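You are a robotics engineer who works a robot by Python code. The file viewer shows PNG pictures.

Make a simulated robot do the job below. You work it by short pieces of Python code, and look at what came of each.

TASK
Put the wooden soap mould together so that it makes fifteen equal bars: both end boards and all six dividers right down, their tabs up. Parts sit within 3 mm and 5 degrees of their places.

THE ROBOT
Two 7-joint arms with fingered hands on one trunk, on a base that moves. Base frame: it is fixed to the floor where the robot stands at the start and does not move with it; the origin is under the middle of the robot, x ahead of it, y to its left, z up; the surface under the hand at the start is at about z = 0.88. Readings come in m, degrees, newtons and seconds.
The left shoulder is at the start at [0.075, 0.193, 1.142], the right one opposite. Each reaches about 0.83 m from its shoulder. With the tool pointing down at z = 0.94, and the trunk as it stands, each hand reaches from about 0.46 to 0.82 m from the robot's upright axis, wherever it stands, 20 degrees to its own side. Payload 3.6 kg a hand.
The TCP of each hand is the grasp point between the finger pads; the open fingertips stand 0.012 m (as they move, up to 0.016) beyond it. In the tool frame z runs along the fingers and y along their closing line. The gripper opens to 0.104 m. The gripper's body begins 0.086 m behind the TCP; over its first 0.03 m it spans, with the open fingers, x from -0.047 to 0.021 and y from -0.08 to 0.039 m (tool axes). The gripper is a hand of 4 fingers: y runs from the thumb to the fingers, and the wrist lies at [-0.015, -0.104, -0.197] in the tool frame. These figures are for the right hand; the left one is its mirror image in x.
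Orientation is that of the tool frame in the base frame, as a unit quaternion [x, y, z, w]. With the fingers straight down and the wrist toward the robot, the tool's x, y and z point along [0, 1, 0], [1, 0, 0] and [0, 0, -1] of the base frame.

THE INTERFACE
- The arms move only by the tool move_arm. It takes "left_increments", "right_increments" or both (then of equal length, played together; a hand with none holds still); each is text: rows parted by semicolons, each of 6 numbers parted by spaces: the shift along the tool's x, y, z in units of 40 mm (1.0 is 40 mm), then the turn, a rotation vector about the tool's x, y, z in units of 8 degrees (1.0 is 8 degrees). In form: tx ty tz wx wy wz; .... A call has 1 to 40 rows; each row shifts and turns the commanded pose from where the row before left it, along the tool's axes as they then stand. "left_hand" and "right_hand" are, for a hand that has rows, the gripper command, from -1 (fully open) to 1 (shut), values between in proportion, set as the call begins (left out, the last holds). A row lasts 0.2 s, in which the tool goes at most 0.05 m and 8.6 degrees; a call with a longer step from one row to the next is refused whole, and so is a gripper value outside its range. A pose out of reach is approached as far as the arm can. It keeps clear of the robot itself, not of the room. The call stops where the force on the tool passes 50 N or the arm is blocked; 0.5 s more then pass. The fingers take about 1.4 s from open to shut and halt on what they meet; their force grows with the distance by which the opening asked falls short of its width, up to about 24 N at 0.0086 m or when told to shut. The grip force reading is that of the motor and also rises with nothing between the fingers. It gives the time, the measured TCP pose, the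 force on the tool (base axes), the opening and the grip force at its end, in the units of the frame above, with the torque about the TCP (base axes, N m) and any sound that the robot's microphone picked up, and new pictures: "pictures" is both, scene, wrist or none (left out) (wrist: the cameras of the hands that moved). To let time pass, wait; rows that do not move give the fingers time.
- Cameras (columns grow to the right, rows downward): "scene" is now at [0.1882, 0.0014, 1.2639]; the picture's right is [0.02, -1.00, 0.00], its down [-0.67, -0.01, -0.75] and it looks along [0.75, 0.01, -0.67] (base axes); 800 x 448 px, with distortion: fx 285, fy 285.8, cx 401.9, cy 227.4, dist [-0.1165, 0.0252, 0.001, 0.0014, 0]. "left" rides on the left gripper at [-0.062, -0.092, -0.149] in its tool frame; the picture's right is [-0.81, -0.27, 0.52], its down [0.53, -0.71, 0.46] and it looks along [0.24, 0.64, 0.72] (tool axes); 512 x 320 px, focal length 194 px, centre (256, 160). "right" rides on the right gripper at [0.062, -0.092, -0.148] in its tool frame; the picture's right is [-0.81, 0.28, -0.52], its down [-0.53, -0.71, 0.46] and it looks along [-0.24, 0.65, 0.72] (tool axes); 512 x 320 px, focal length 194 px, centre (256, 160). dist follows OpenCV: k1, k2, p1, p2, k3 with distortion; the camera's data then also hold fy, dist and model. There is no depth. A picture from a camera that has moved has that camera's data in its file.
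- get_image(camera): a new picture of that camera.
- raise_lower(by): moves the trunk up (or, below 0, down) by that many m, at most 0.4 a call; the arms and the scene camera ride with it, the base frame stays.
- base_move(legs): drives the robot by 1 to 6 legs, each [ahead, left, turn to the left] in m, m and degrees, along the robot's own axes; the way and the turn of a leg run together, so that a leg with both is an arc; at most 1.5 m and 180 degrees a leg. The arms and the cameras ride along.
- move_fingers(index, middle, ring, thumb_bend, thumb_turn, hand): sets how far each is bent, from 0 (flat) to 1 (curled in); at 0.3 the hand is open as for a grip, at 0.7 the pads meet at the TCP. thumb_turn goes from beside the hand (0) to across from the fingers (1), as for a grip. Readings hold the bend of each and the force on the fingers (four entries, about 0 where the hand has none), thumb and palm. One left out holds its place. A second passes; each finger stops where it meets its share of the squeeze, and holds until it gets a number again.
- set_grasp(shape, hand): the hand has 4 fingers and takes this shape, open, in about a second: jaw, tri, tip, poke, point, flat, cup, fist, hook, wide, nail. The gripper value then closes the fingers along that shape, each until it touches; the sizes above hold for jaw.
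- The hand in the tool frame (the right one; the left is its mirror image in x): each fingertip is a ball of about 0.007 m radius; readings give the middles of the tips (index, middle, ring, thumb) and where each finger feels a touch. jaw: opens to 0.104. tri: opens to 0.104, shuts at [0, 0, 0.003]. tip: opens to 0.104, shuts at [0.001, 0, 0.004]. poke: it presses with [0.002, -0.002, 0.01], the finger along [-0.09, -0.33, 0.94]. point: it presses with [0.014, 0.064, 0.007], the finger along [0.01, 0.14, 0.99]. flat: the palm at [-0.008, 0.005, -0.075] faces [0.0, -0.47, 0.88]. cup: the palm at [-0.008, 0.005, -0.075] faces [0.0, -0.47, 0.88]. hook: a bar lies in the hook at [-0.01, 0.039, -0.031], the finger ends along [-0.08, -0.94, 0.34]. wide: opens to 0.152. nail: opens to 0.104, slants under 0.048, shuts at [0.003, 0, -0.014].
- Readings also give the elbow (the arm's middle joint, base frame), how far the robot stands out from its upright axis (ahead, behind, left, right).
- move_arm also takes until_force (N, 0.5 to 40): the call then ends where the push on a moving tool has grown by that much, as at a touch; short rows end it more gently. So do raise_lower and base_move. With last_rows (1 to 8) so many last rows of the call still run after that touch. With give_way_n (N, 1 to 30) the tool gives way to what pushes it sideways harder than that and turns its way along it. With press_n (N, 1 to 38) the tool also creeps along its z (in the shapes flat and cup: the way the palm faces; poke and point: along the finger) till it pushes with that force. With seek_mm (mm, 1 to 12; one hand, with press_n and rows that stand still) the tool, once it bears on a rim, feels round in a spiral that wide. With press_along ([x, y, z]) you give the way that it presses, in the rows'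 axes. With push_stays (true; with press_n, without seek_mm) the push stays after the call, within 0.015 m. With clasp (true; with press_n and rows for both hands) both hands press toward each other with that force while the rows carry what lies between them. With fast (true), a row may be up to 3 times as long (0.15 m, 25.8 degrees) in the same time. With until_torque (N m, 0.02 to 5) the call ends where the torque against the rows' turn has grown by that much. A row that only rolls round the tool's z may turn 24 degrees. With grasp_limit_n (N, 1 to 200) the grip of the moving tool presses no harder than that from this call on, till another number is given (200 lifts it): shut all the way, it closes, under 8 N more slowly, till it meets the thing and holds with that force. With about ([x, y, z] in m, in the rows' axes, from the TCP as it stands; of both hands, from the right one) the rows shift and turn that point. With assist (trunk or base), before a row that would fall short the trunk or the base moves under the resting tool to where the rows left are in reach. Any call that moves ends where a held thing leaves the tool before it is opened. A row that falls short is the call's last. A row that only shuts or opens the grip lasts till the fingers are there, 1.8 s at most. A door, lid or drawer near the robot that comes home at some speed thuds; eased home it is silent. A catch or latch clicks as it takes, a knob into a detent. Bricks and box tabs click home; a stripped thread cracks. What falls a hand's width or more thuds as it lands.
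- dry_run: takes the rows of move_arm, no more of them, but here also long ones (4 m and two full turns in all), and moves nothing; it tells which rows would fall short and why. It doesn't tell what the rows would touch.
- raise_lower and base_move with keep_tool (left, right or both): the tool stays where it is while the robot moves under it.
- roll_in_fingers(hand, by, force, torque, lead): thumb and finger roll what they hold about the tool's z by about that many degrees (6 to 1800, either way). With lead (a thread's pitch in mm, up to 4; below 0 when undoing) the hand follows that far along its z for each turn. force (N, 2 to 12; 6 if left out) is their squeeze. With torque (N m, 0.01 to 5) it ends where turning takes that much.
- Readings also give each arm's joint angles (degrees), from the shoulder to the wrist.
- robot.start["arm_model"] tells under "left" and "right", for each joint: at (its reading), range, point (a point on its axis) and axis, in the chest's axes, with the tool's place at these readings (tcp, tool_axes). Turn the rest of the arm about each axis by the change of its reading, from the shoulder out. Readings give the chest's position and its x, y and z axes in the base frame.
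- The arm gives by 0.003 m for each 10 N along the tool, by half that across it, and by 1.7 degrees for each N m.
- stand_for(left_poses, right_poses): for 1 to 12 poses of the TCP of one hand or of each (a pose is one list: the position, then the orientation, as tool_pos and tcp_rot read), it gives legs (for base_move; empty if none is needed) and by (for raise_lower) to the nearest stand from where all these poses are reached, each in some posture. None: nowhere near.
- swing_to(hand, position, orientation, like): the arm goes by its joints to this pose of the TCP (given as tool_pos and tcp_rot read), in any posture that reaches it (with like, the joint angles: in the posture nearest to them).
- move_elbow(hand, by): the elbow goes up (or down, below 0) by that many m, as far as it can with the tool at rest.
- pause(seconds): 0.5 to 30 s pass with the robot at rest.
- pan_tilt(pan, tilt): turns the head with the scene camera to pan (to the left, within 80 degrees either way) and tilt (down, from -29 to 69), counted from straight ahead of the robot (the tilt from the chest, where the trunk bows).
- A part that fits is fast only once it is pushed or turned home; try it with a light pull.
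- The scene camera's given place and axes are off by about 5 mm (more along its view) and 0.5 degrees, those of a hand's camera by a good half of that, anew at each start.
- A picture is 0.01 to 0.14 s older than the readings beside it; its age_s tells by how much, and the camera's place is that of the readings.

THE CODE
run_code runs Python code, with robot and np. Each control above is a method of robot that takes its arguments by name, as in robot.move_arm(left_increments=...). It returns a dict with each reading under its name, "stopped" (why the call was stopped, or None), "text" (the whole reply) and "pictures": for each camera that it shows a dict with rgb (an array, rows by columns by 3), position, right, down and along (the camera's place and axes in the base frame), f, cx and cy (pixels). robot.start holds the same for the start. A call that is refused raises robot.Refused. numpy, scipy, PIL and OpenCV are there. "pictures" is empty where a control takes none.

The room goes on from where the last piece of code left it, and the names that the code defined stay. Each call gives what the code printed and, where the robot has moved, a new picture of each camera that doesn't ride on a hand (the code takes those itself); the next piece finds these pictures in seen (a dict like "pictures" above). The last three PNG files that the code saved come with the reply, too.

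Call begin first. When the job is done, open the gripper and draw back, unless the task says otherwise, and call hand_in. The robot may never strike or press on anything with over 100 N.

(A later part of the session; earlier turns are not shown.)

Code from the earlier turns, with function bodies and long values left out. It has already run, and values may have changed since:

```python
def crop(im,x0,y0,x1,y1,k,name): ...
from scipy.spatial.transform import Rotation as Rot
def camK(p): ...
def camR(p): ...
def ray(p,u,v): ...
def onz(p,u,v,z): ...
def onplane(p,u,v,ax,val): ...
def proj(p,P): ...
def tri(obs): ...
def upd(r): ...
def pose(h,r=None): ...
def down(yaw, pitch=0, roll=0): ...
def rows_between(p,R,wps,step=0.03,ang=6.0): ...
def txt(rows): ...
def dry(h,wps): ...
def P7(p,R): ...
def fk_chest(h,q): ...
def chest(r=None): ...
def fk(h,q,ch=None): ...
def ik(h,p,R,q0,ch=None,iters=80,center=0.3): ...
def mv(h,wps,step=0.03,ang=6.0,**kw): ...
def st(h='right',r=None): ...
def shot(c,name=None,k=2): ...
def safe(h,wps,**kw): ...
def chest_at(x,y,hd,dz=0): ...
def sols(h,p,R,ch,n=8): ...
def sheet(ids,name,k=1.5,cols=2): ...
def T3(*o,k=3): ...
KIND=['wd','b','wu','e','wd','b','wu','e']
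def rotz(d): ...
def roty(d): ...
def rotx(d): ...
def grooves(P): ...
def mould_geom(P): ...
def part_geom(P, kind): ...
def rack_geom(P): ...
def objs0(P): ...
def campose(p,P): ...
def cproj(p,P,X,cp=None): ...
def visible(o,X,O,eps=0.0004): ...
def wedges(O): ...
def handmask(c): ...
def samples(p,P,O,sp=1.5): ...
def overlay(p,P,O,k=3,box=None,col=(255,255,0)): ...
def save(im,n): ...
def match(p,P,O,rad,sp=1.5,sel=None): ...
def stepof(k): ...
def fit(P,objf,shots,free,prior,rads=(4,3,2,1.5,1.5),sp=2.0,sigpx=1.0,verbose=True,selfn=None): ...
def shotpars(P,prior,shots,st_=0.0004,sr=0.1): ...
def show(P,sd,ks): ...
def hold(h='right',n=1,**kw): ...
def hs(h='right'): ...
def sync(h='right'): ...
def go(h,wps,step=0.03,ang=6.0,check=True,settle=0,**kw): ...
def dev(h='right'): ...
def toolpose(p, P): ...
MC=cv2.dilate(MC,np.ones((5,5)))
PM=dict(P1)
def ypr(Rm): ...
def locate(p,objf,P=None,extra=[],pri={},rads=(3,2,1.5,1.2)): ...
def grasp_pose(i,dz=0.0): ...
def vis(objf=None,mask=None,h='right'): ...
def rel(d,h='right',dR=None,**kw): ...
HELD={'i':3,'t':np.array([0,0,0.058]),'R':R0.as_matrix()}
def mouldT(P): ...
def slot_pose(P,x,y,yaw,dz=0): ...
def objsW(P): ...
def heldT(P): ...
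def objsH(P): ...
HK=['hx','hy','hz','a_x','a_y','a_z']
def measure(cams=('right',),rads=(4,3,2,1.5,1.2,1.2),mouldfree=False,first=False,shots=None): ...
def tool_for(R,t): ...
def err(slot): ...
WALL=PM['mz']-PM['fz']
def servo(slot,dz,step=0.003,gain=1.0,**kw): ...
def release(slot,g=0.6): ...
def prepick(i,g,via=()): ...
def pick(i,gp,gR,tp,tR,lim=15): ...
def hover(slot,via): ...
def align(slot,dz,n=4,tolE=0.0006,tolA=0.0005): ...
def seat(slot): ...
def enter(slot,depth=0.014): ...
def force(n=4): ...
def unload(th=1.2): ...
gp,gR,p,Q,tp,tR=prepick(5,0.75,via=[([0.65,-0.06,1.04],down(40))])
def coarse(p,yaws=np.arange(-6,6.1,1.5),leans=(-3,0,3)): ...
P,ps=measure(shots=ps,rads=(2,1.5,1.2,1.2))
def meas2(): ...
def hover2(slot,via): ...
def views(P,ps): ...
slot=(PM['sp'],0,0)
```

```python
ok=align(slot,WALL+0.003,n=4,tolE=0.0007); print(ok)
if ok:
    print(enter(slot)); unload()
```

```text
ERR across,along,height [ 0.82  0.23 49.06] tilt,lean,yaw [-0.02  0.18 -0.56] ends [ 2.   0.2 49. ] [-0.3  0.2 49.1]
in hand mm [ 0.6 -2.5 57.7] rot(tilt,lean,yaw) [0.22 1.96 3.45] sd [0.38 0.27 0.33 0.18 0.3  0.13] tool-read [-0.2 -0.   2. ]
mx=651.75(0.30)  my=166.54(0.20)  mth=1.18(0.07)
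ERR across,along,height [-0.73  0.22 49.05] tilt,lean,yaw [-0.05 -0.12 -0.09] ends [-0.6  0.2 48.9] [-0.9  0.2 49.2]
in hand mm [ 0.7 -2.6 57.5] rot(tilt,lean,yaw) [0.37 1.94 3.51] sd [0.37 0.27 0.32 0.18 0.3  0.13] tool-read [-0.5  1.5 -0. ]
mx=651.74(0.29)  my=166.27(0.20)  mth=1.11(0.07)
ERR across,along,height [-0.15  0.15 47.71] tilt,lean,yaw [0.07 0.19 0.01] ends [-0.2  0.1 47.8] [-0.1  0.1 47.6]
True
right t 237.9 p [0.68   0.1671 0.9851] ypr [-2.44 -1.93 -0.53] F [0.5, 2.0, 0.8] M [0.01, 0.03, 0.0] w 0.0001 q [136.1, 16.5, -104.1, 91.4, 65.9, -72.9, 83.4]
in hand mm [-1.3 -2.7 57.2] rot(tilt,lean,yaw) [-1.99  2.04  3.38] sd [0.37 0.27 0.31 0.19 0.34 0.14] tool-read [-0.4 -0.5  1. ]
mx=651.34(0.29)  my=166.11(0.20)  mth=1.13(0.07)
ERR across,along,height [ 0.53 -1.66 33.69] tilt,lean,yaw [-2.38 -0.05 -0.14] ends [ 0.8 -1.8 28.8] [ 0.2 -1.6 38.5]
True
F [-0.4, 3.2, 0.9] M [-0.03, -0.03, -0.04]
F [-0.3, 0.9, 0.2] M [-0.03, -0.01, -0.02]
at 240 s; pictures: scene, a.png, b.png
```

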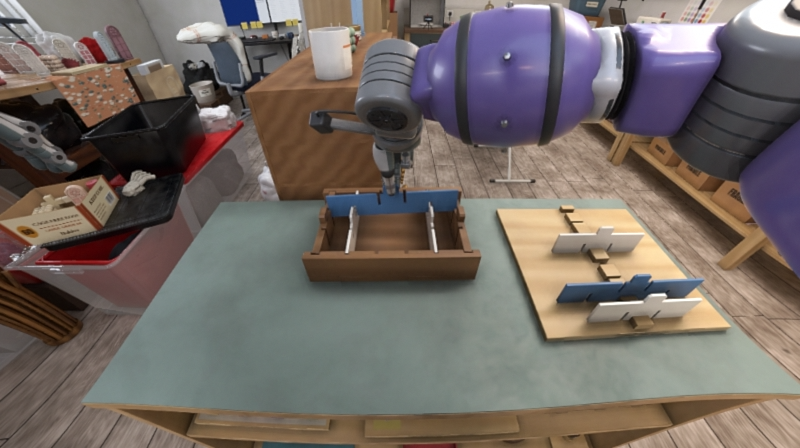

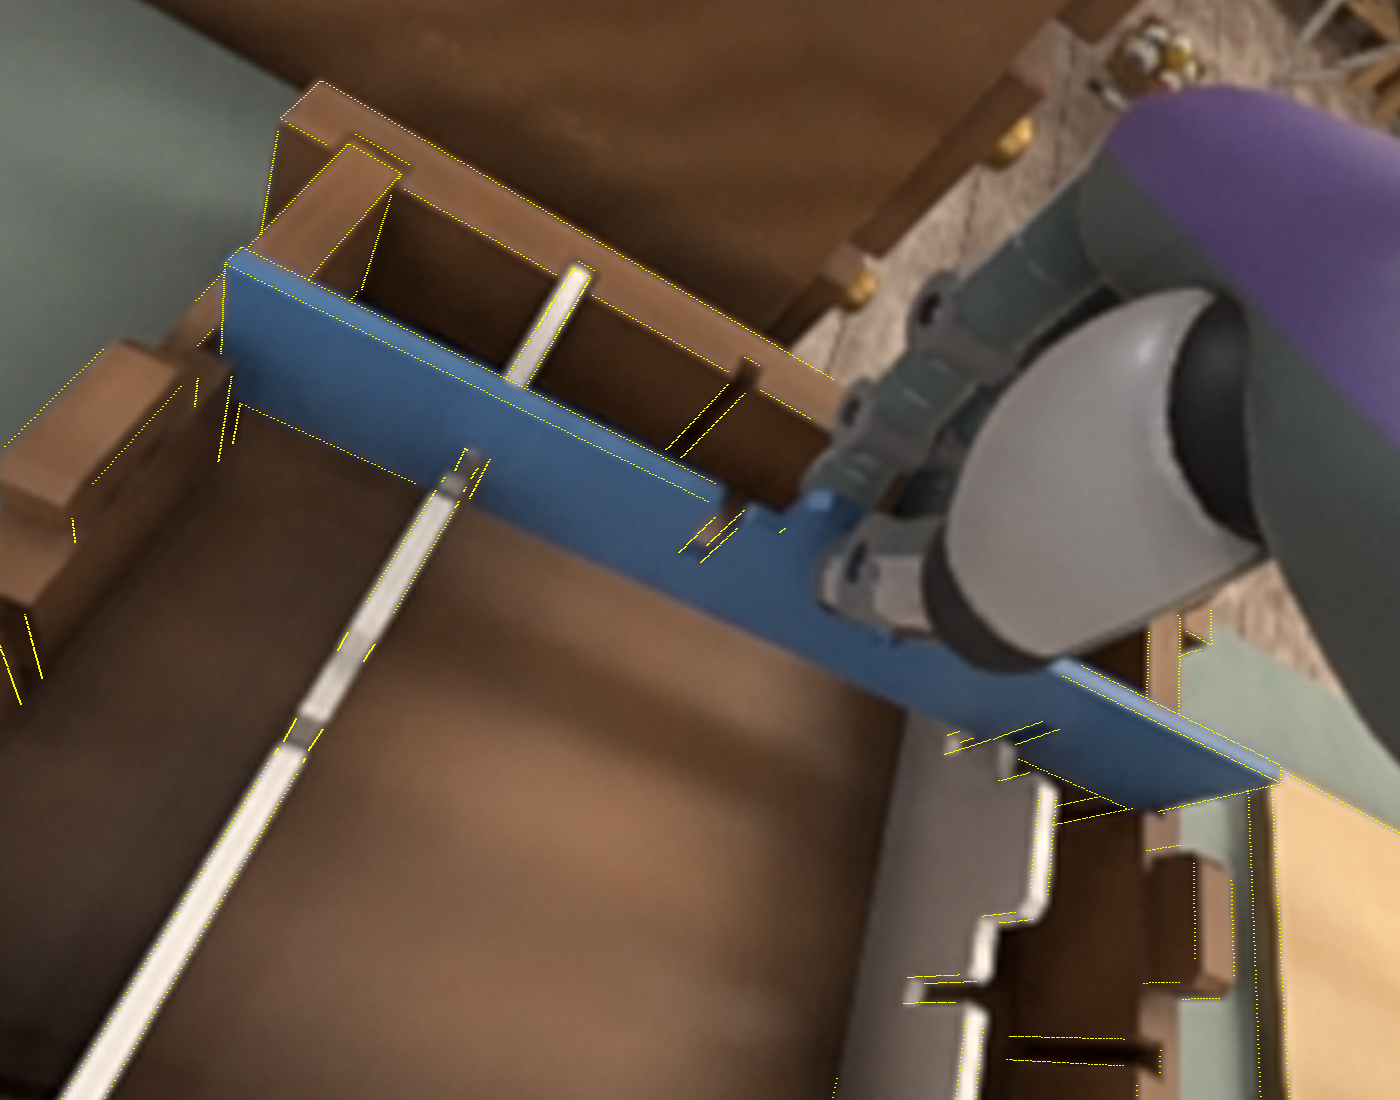

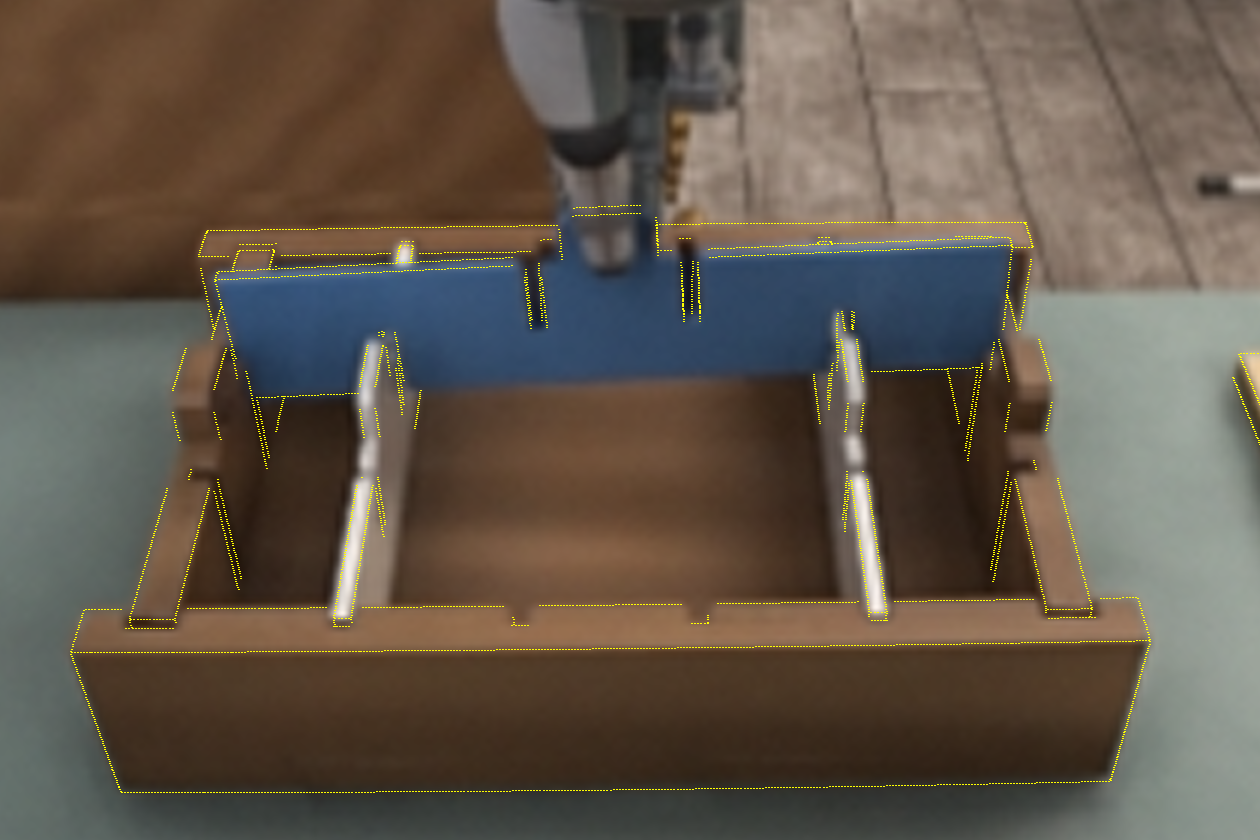

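```python
P,ps=measure(('right','scene'),rads=(2,1.5,1.2,1.2),mouldfree=True); e,a=err(slot)
servo(slot,e[2]-0.002,gain=1.0,ang=0.5,until_force=5); force()
P,ps=measure(('right','scene'),rads=(3,2,1.5,1.2,1.2),mouldfree=True); e,a=err(slot); views(P,ps)
```

```text
in hand mm [-1.6 -3.4 57.2] rot(tilt,lean,yaw) [-2.24  2.73  3.44] sd [0.37 0.27 0.32 0.19 0.35 0.14] tool-read [-0.4 -0.4 -0.3]
mx=651.51(0.29)  my=166.24(0.20)  mth=1.12(0.07)
ERR across,along,height [ 0.42 -1.68 33.45] tilt,lean,yaw [-2.62  0.88 -0.13] ends [ 0.6 -1.8 28.1] [ 0.2 -1.6 38.8]
F [0.9, 4.7, 2.3] M [-0.03, -0.01, 0.0]
in hand mm [-3.9 -2.6 57.1] rot(tilt,lean,yaw) [-5.19  2.06  2.88] sd [0.37 0.27 0.31 0.19 0.35 0.14] tool-read [ 1.4 -0.8 -0.2]
mx=651.69(0.29)  my=166.16(0.20)  mth=1.11(0.07)
ERR across,along,height [ 0.58 -1.63 32.62] tilt,lean,yaw [-3.05 -0.43 -0.17] ends [ 1.  -1.8 26.4] [ 0.2 -1.5 38.8]
at 243 s; pictures: scene, a.png, b.png
```

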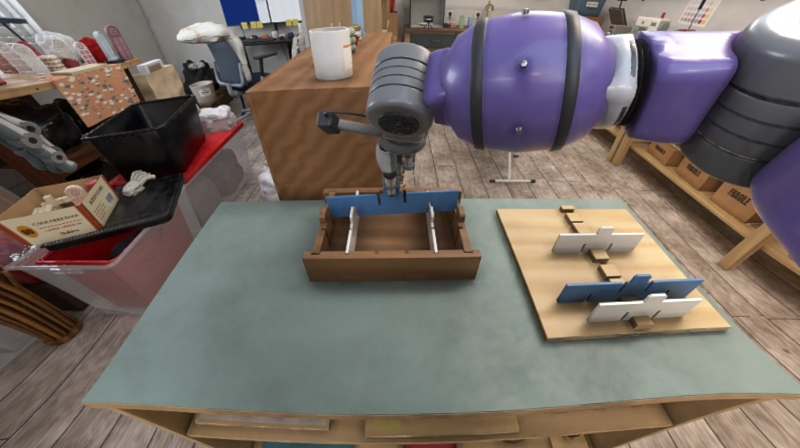

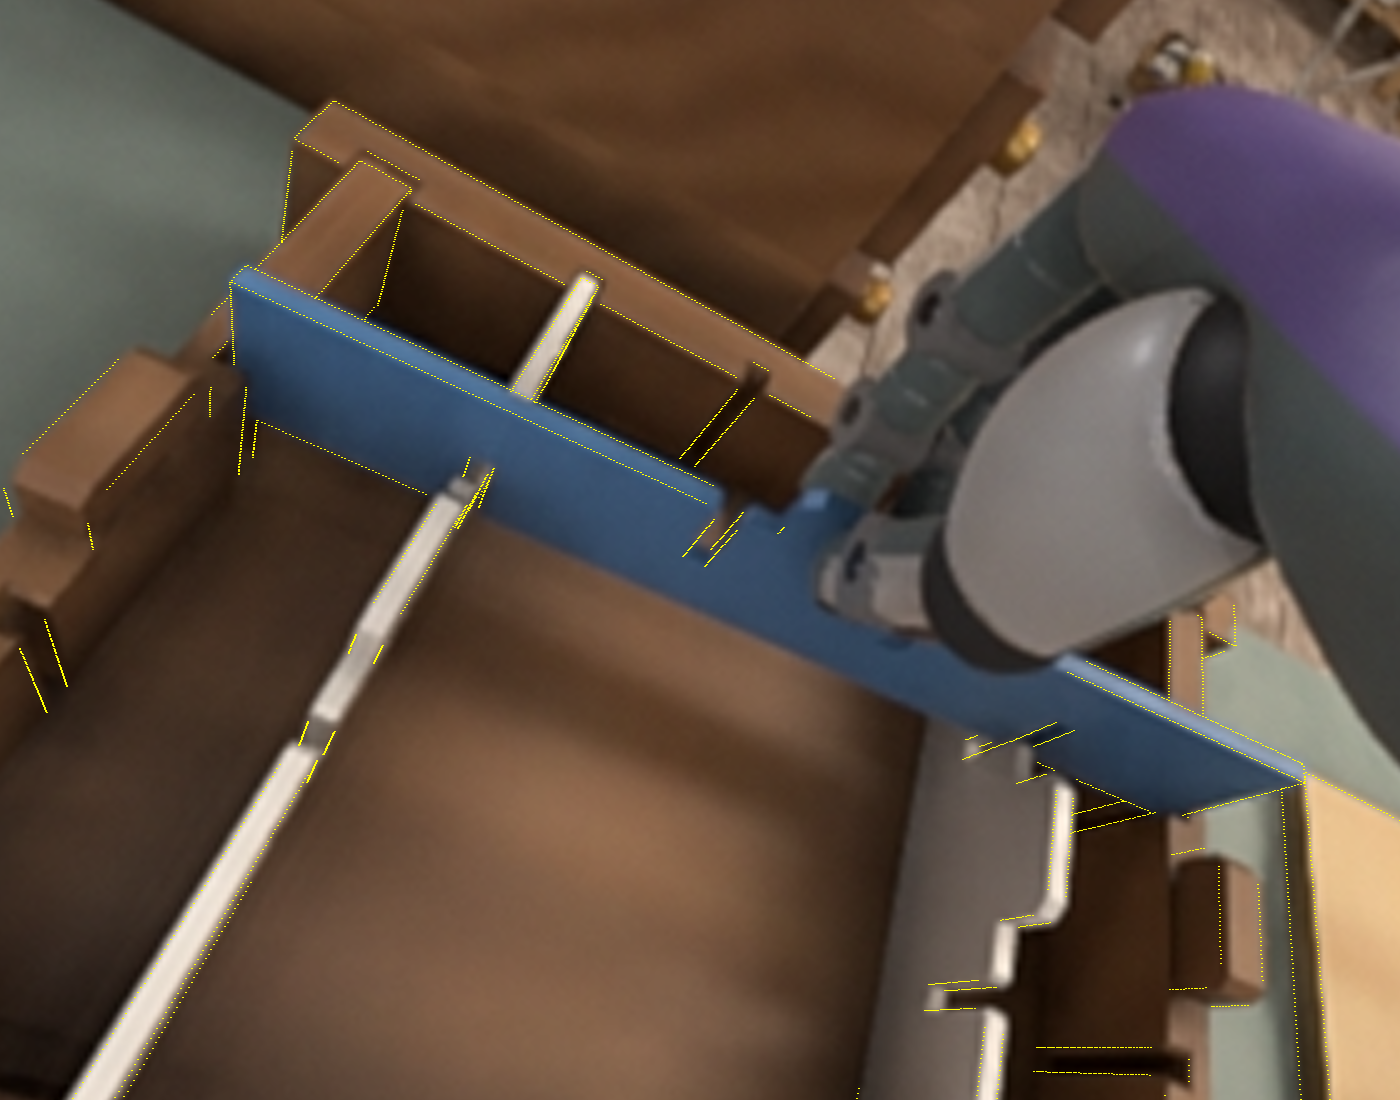

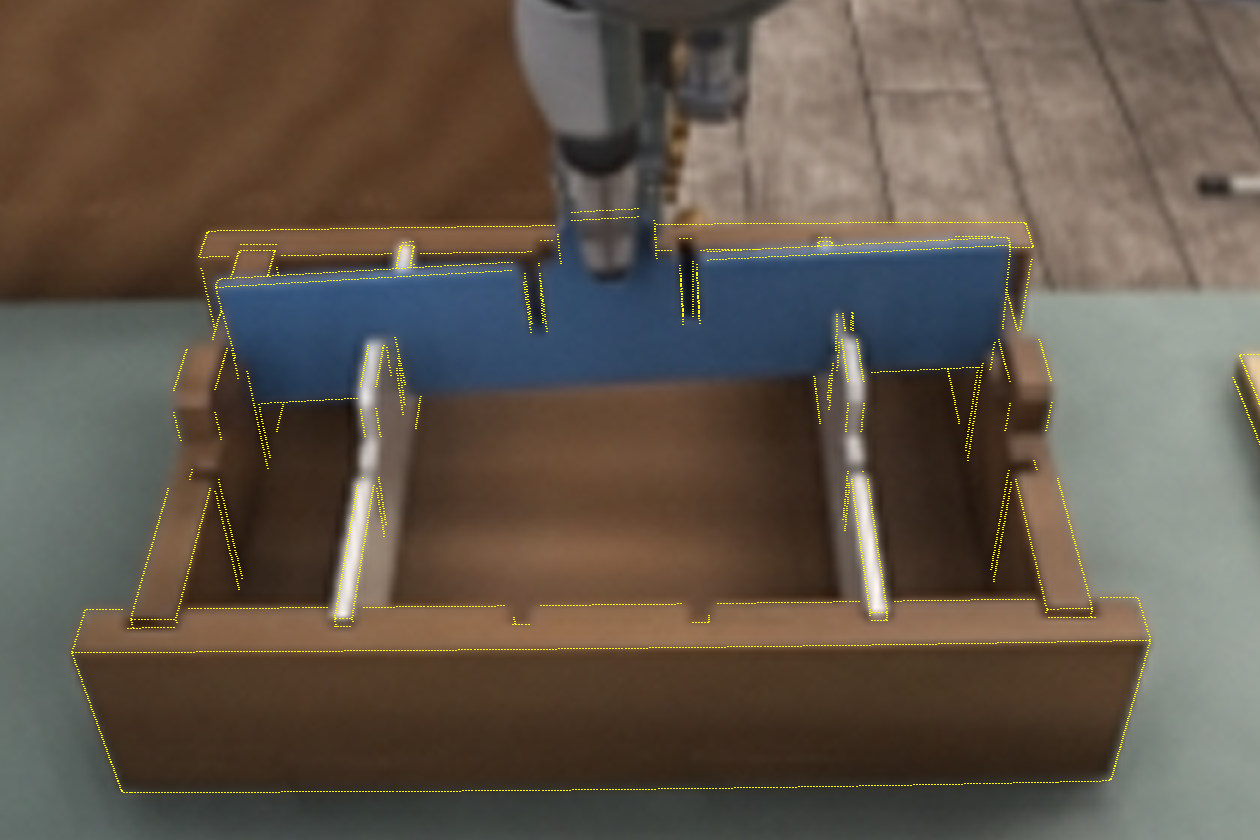

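```python
rel([0,0.001,0.004],step=0.001); force()
P,ps=measure(('right','scene'),rads=(4,3,2,1.5,1.2,1.2),mouldfree=True); e,a=err(slot); views(P,ps); hs()
```

```text
F [-0.4, -0.4, 0.5] M [0.04, 0.01, -0.04]
in hand mm [-0.7 -3.  56.7] rot(tilt,lean,yaw) [-1.32  1.9   2.89] sd [0.38 0.27 0.35 0.21 0.34 0.16] tool-read [ 0.6 -1.5  0.5]
mx=651.63(0.29)  my=166.24(0.19)  mth=1.08(0.07)
ERR across,along,height [ 0.13  0.84 35.42] tilt,lean,yaw [ 0.72 -0.74 -0.15] ends [ 0.4  0.8 36.9] [-0.2  0.9 33.9]
w 0.0001 gf 11.7 bend [0.7, 0.7, 1.0, 0.7, 1.0] ff [5.9, 5.0, 0.1, 0.0, 10.7, 0.1] tips [[0.0096, 0.0044, 0.0049], [-0.0078, 0.0065, 0.0038], [-0.0251, -0.0041, -0.066], [0.0, -0.0071, 0.0034]] {'right_touch': [[0.0091, 0.0005, 0.0039], [-0.0076, 0.0011, 0.0029], None, [0.0011, -0.0026, 0.0032]]} {}
at 245 s; pictures: scene, a.png, b.png
```

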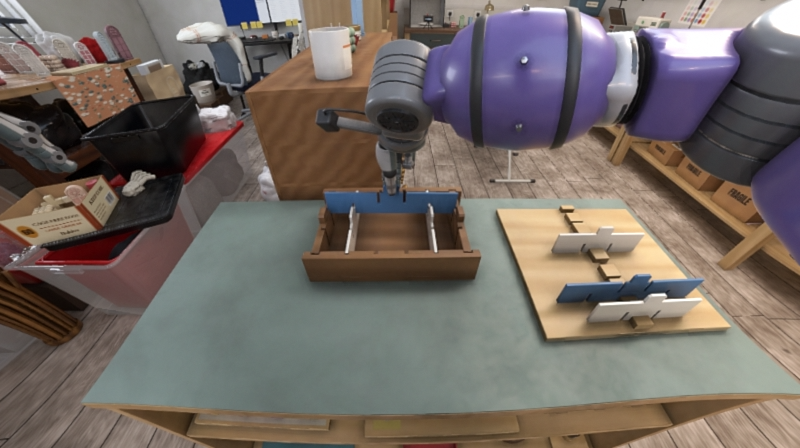

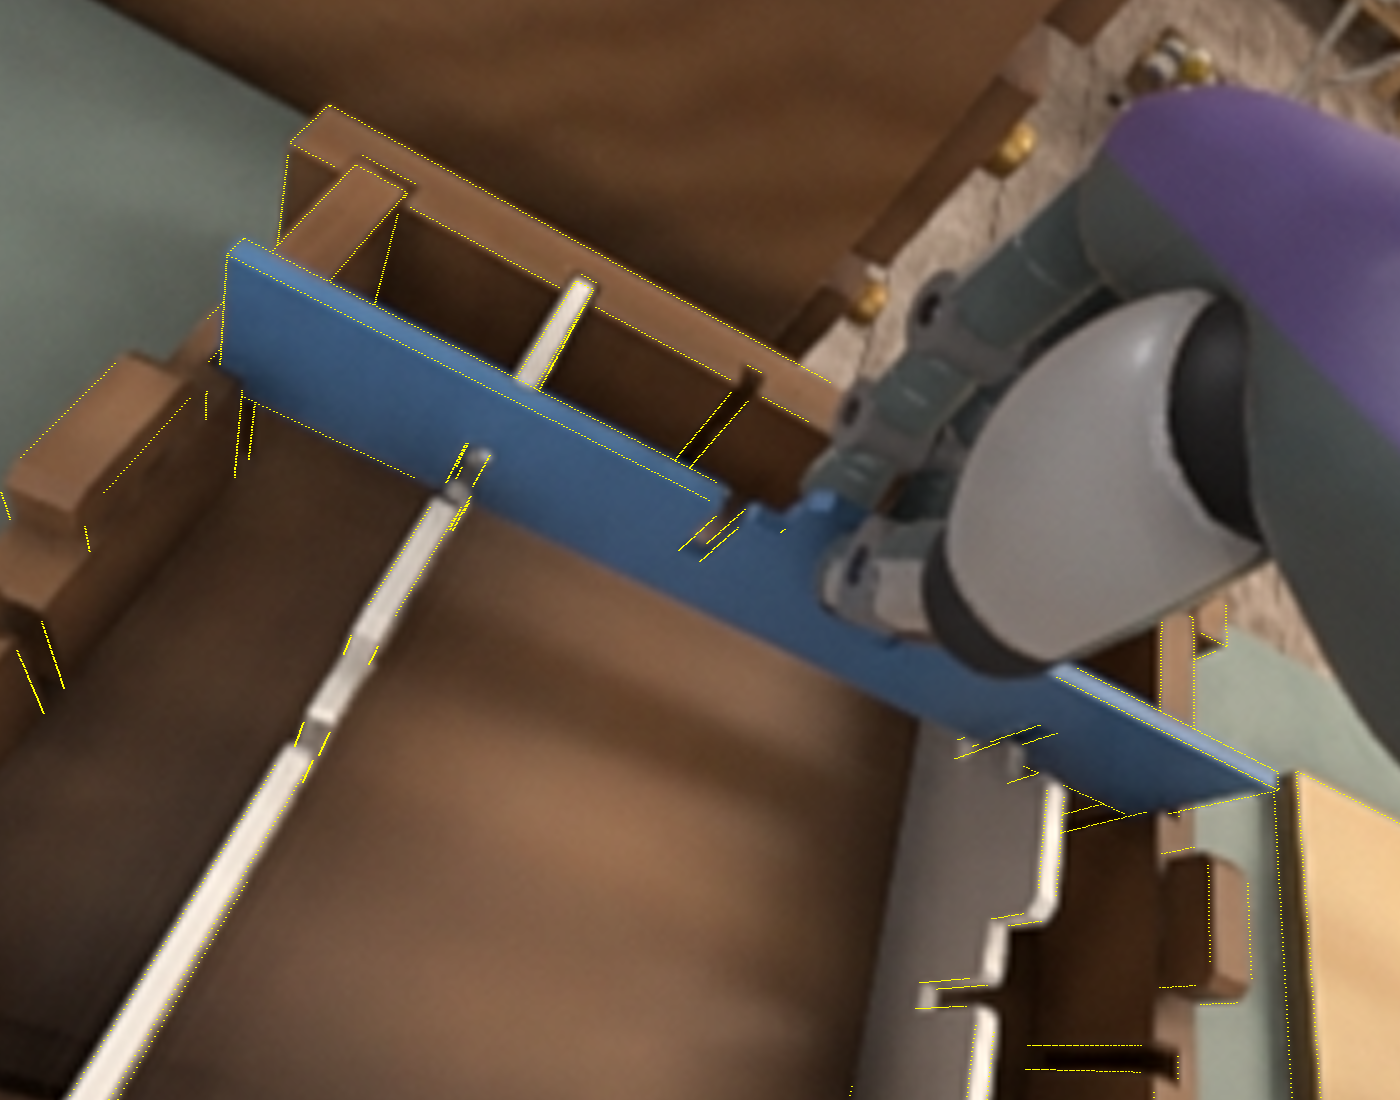

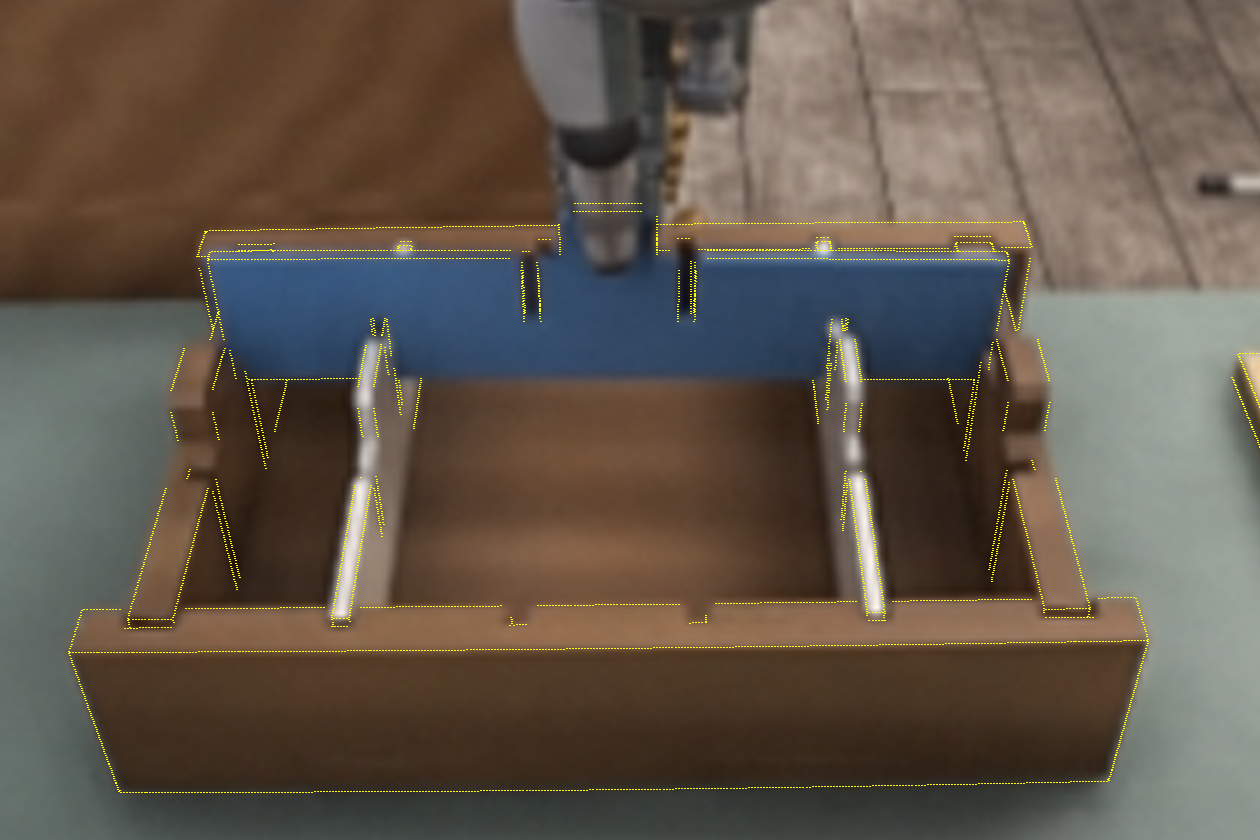

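```python
def creep(slot,hmin=0.003,dz=0.003,nmax=15):
    e,a=err(slot); F=np.zeros(3)
    Rs,ts=slot_pose(HELD['P'],*slot)
    for k in range(nmax):
        if e[2]<hmin+0.001: return True
        Fl=Rs.T@F
        dy=-np.clip(np.radians(a[0])*0.054*0.6,-0.001,0.001) if abs(a[0])>0.8 else 0
        dx=np.clip(Fl[0]*0.0002,-0.0006,0.0006) if abs(Fl[0])>1.0 else 0
        d=-min(dz,e[2]-hmin)
        if abs(a[0])>1.8: d=0.0015
        r=rel(Rs@[dx,dy,d],step=0.0015,until_force=5); F=force(3)
        P,ps=measure(('right','scene'),rads=(3,2,1.5,1.2),mouldfree=True); e,a=err(slot)
        if r['stopped'] or F[2]>4: return False
    return False
print(creep(slot)); views(HELD['P'],HELD['ps'])
```

```text
ERR across,along,height [ 0.13  0.84 35.42] tilt,lean,yaw [ 0.72 -0.74 -0.15] ends [ 0.4  0.8 36.9] [-0.2  0.9 33.9]
F [0.5, 0.0, -0.1] M [0.0, -0.01, -0.03]
in hand mm [-0.7 -3.  56.9] rot(tilt,lean,yaw) [-1.03  1.93  3.04] sd [0.37 0.27 0.32 0.2  0.36 0.15] tool-read [ 1.9 -0.6 -0.6]
mx=651.65(0.29)  my=166.28(0.19)  mth=1.09(0.07)
ERR across,along,height [ 0.23  0.92 32.3 ] tilt,lean,yaw [ 1.06 -0.69  0.01] ends [ 0.2  0.9 34.5] [ 0.3  0.9 30.1]
F [-0.8, 0.3, -0.5] M [-0.03, 0.0, -0.06]
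in hand mm [-0.8 -2.9 56.9] rot(tilt,lean,yaw) [-1.02  1.9   3.09] sd [0.37 0.27 0.32 0.2  0.37 0.15] tool-read [ 0.   0.3 -0.6]
mx=651.64(0.29)  my=166.25(0.19)  mth=1.09(0.07)
ERR across,along,height [ 0.33  0.77 30.08] tilt,lean,yaw [ 1.09 -0.66  0.04] ends [ 0.2  0.8 32.3] [ 0.4  0.8 27.8]
F [0.7, -0.7, -1.1] M [0.0, -0.01, -0.03]
in hand mm [-0.5 -3.  57.2] rot(tilt,lean,yaw) [-0.87  2.05  3.  ] sd [0.37 0.28 0.33 0.21 0.38 0.16] tool-read [-0.7 -1.   0.9]
mx=651.63(0.29)  my=166.36(0.19)  mth=1.12(0.07)
ERR across,along,height [ 0.26  0.24 26.34] tilt,lean,yaw [ 1.26 -0.51 -0.06] ends [ 0.4  0.2 28.9] [ 0.2  0.3 23.8]
F [-0.2, -0.3, -0.2] M [0.01, -0.02, -0.01]
in hand mm [-0.4 -2.9 57.3] rot(tilt,lean,yaw) [-0.79  1.87  2.84] sd [0.38 0.27 0.33 0.22 0.4  0.17] tool-read [-0.6  0.1 -0.5]
mx=651.48(0.29)  my=166.29(0.20)  mth=1.14(0.07)
ERR across,along,height [ 0.53 -0.52 23.02] tilt,lean,yaw [ 1.35 -0.7  -0.17] ends [ 0.9 -0.6 25.8] [ 0.2 -0.5 20.3]
F [-0.2, 2.0, 0.5] M [0.04, 0.01, -0.01]
in hand mm [-0.  -2.9 57.3] rot(tilt,lean,yaw) [-0.75  1.81  2.87] sd [0.38 0.28 0.35 0.23 0.43 0.18] tool-read [-0.  -0.1 -0.3]
mx=651.40(0.29)  my=166.22(0.20)  mth=1.15(0.07)
ERR across,along,height [ 0.58 -0.54 20.33] tilt,lean,yaw [ 1.41 -0.84 -0.11] ends [ 0.8 -0.6 23.2] [ 0.4 -0.5 17.4]
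F [-0.1, 4.0, 0.8] M [0.0, 0.01, -0.01]
in hand mm [ 0.3 -2.9 57.1] rot(tilt,lean,yaw) [-0.56  1.84  3.08] sd [0.38 0.29 0.35 0.24 0.43 0.18] tool-read [ 0.5 -0.3  0.2]
mx=651.75(0.29)  my=166.00(0.19)  mth=1.14(0.07)
ERR across,along,height [ 0.31 -0.   17.45] tilt,lean,yaw [ 1.48 -0.91  0.01] ends [ 0.3 -0.  20.5] [ 0.4  0.  14.4]
F [0.3, 4.8, 1.1] M [-0.04, 0.0, -0.01]
in hand mm [-0.  -2.6 57. ] rot(tilt,lean,yaw) [-1.12  1.55  3.05] sd [0.39 0.28 0.36 0.24 0.48 0.18] tool-read [ 1.4  0.7 -0.4]
mx=651.84(0.30)  my=165.84(0.19)  mth=1.17(0.07)
ERR across,along,height [ 0.91 -0.32 14.59] tilt,lean,yaw [ 0.93 -1.09 -0.05] ends [ 1.  -0.3 16.5] [ 0.8 -0.3 12.7]
F [-0.4, 5.5, 1.2] M [-0.01, 0.0, 0.02]
in hand mm [-0.3 -2.7 57.3] rot(tilt,lean,yaw) [-1.51  1.75  2.83] sd [0.4  0.28 0.37 0.25 0.47 0.19] tool-read [-0.3  0.7 -0.2]
mx=651.78(0.29)  my=165.76(0.19)  mth=1.17(0.07)
ERR across,along,height [ 0.56 -0.47 11.45] tilt,lean,yaw [ 0.6  -1.05 -0.19] ends [ 0.9 -0.5 12.7] [ 0.2 -0.5 10.2]
F [0.1, 5.7, 0.9] M [0.01, 0.0, -0.03]
in hand mm [-0.2 -2.3 57.1] rot(tilt,lean,yaw) [-1.27  1.09  3.03] sd [0.41 0.29 0.41 0.29 0.51 0.21] tool-read [-0.   0.4 -0.1]
mx=651.77(0.29)  my=166.05(0.19)  mth=1.15(0.07)
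ERR across,along,height [ 0.67 -0.39  8.35] tilt,lean,yaw [ 0.76 -1.68 -0.02] ends [ 0.7 -0.4  9.9] [ 0.7 -0.4  6.8]
F [-0.1, 4.1, 0.8] M [-0.02, -0.03, 0.01]
in hand mm [-0.3 -2.7 57.1] rot(tilt,lean,yaw) [-1.27  1.56  3.05] sd [0.42 0.3  0.44 0.32 0.48 0.23] tool-read [ 0.8 -0.  -0.5]
mx=651.79(0.30)  my=165.92(0.19)  mth=1.16(0.07)
ERR across,along,height [ 0.95 -0.36  5.53] tilt,lean,yaw [ 0.78 -1.06 -0.  ] ends [ 0.9 -0.4  7.1] [ 1.  -0.4  3.9]
F [0.3, 5.6, 1.6] M [0.02, 0.03, -0.03]
in hand mm [-0.1 -3.  57. ] rot(tilt,lean,yaw) [-1.14  1.83  3.16] sd [0.43 0.3  0.45 0.32 0.51 0.23] tool-read [ 0.6 -0.2 -0.8]
mx=651.90(0.30)  my=165.80(0.19)  mth=1.18(0.07)
ERR across,along,height [ 0.98 -0.29  3.03] tilt,lean,yaw [ 0.91 -0.85  0.1 ] ends [ 0.8 -0.3  4.9] [ 1.2 -0.3  1.2]
True
at 263 s; pictures: scene, a.png, b.png
```

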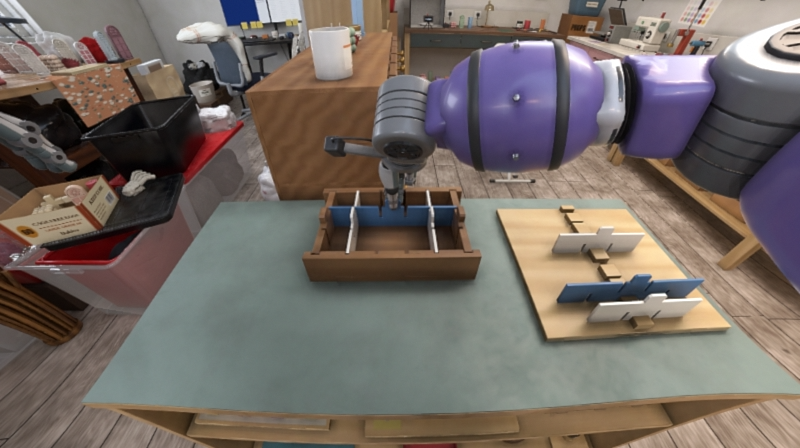

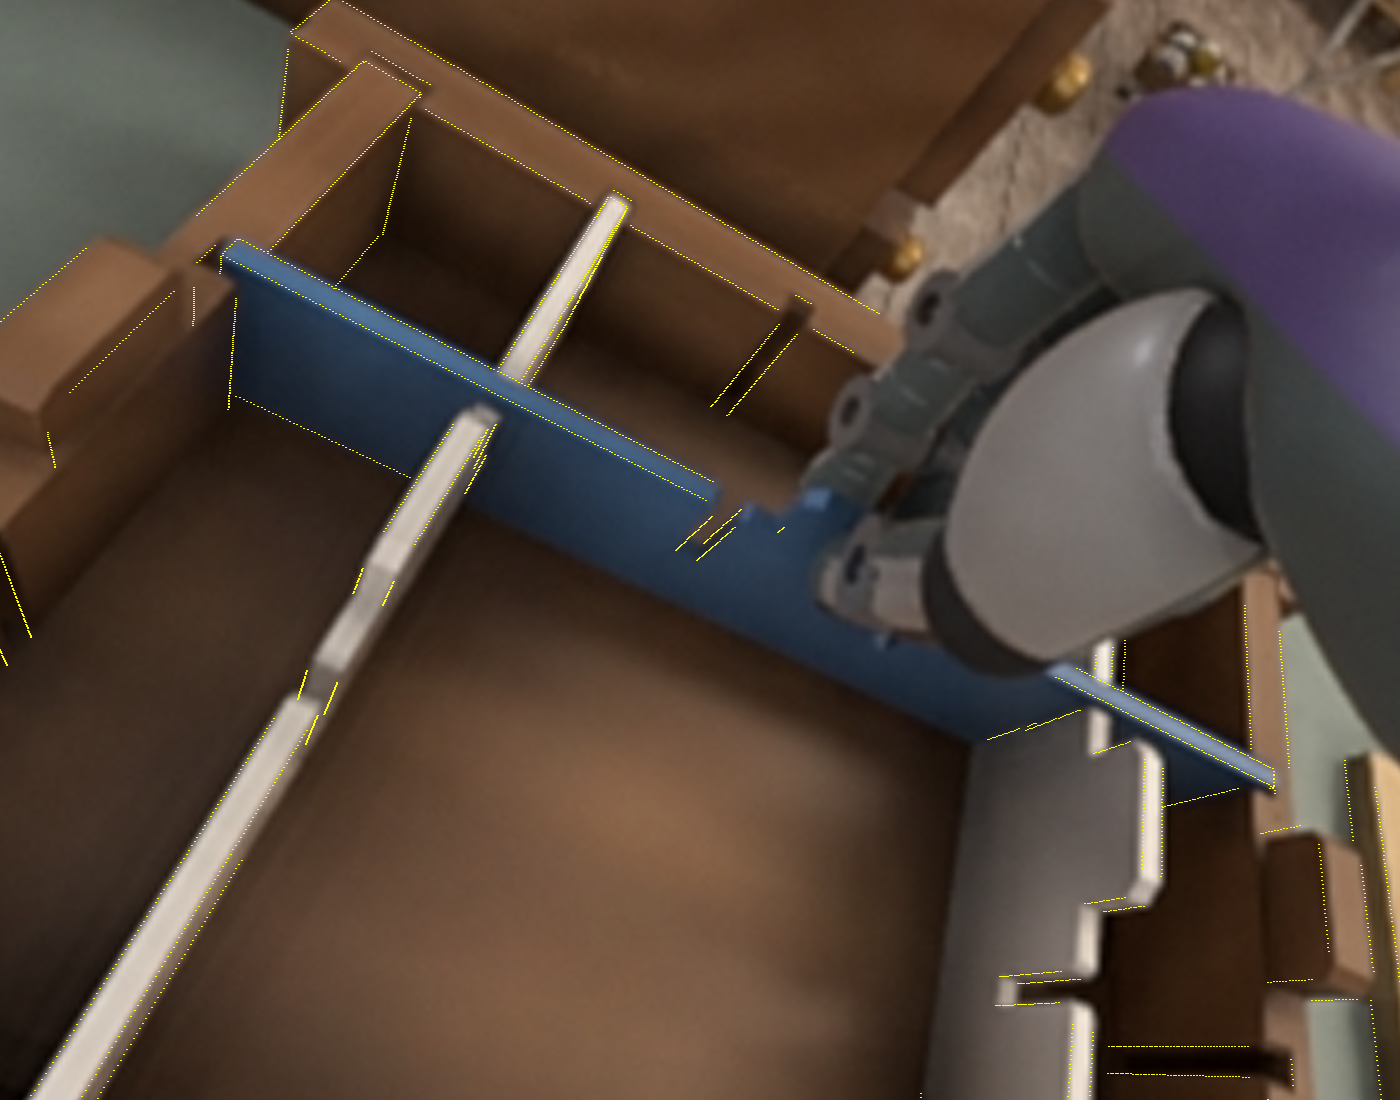

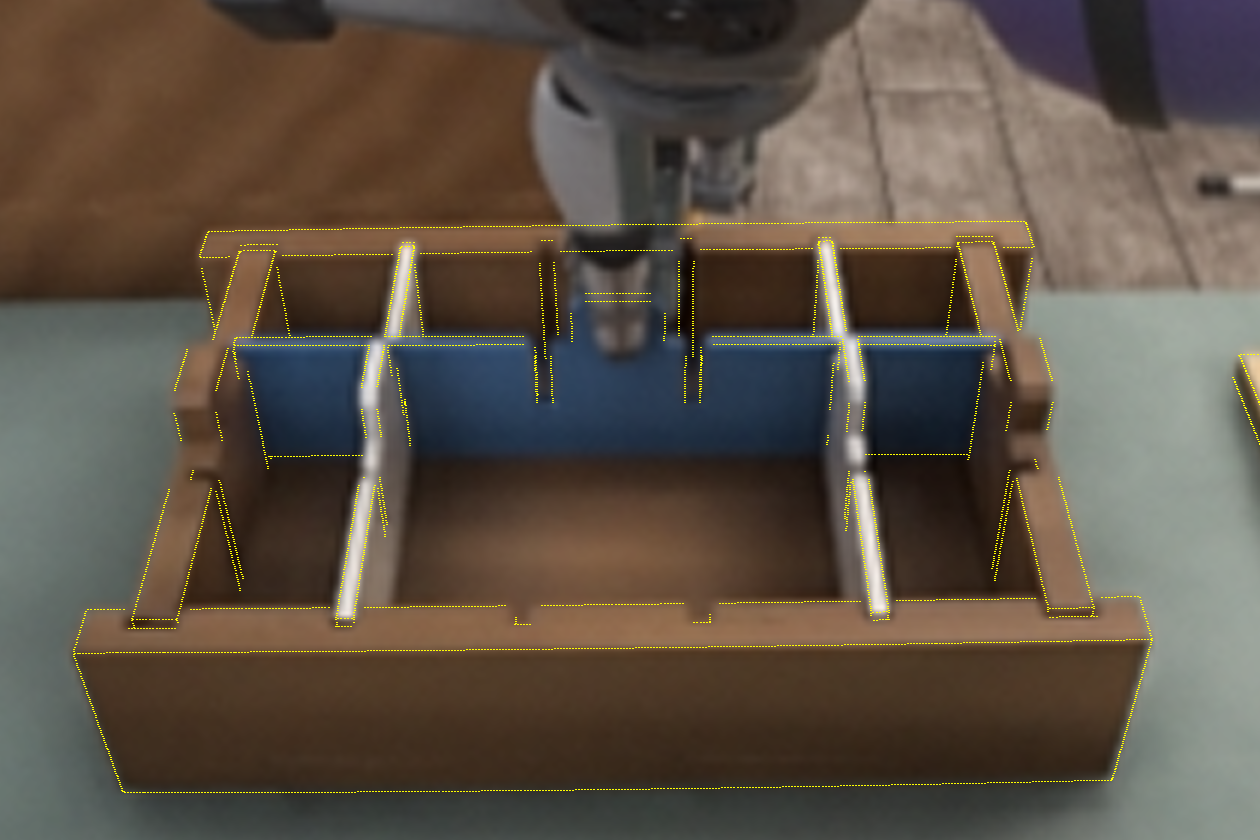

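```python
rel([0,0.0012,0],dR=Rot.from_euler('x',-0.8,degrees=True)); force()
unload()
rel([0,0,-0.008],step=0.001,until_force=5); force(); hs()
P,ps=measure(('right','scene'),rads=(3,2,1.5,1.2),mouldfree=True); e,a=err(slot); views(P,ps)
```

```text
F [0.2, 4.6, -0.3] M [0.02, -0.01, -0.01]
F [-0.5, 4.0, 0.2] M [0.03, 0.03, -0.03]
F [-0.7, 4.4, 0.4] M [0.02, -0.06, 0.0]
STOPPED stopped in row 9 (right hand): the force on the tool changed by as much as was asked; the commanded pose now lies on the row's line, as far along as the tool got
F [0.0, 3.2, 0.5] M [-0.04, 0.01, -0.02]
w 0.0001 gf 12.5 bend [0.7, 0.7, 1.0, 0.7, 1.0] ff [6.3, 4.7, 0.0, 0.1, 10.9, 0.0] tips [[0.009, 0.0047, 0.0039], [-0.0094, 0.0066, 0.004], [-0.0251, -0.0041, -0.066], [0.0006, -0.0076, 0.0031]] {'right_touch': [[0.0092, -0.0005, 0.0032], [-0.009, 0.0008, 0.0024], None, [0.0007, -0.0033, 0.0025]]} {}
in hand mm [-0.2 -3.7 56.3] rot(tilt,lean,yaw) [-0.76  2.07  3.2 ] sd [0.44 0.32 0.47 0.32 0.55 0.23] tool-read [ 0.4  0.3 -0.5]
mx=651.69(0.29)  my=165.93(0.19)  mth=1.20(0.07)
ERR across,along,height [ 0.38 -0.25  0.88] tilt,lean,yaw [ 0.42 -0.85  0.22] ends [-0.1 -0.2  1.7] [ 0.8 -0.2  0. ]
at 270 s; pictures: scene, a.png, b.png
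```

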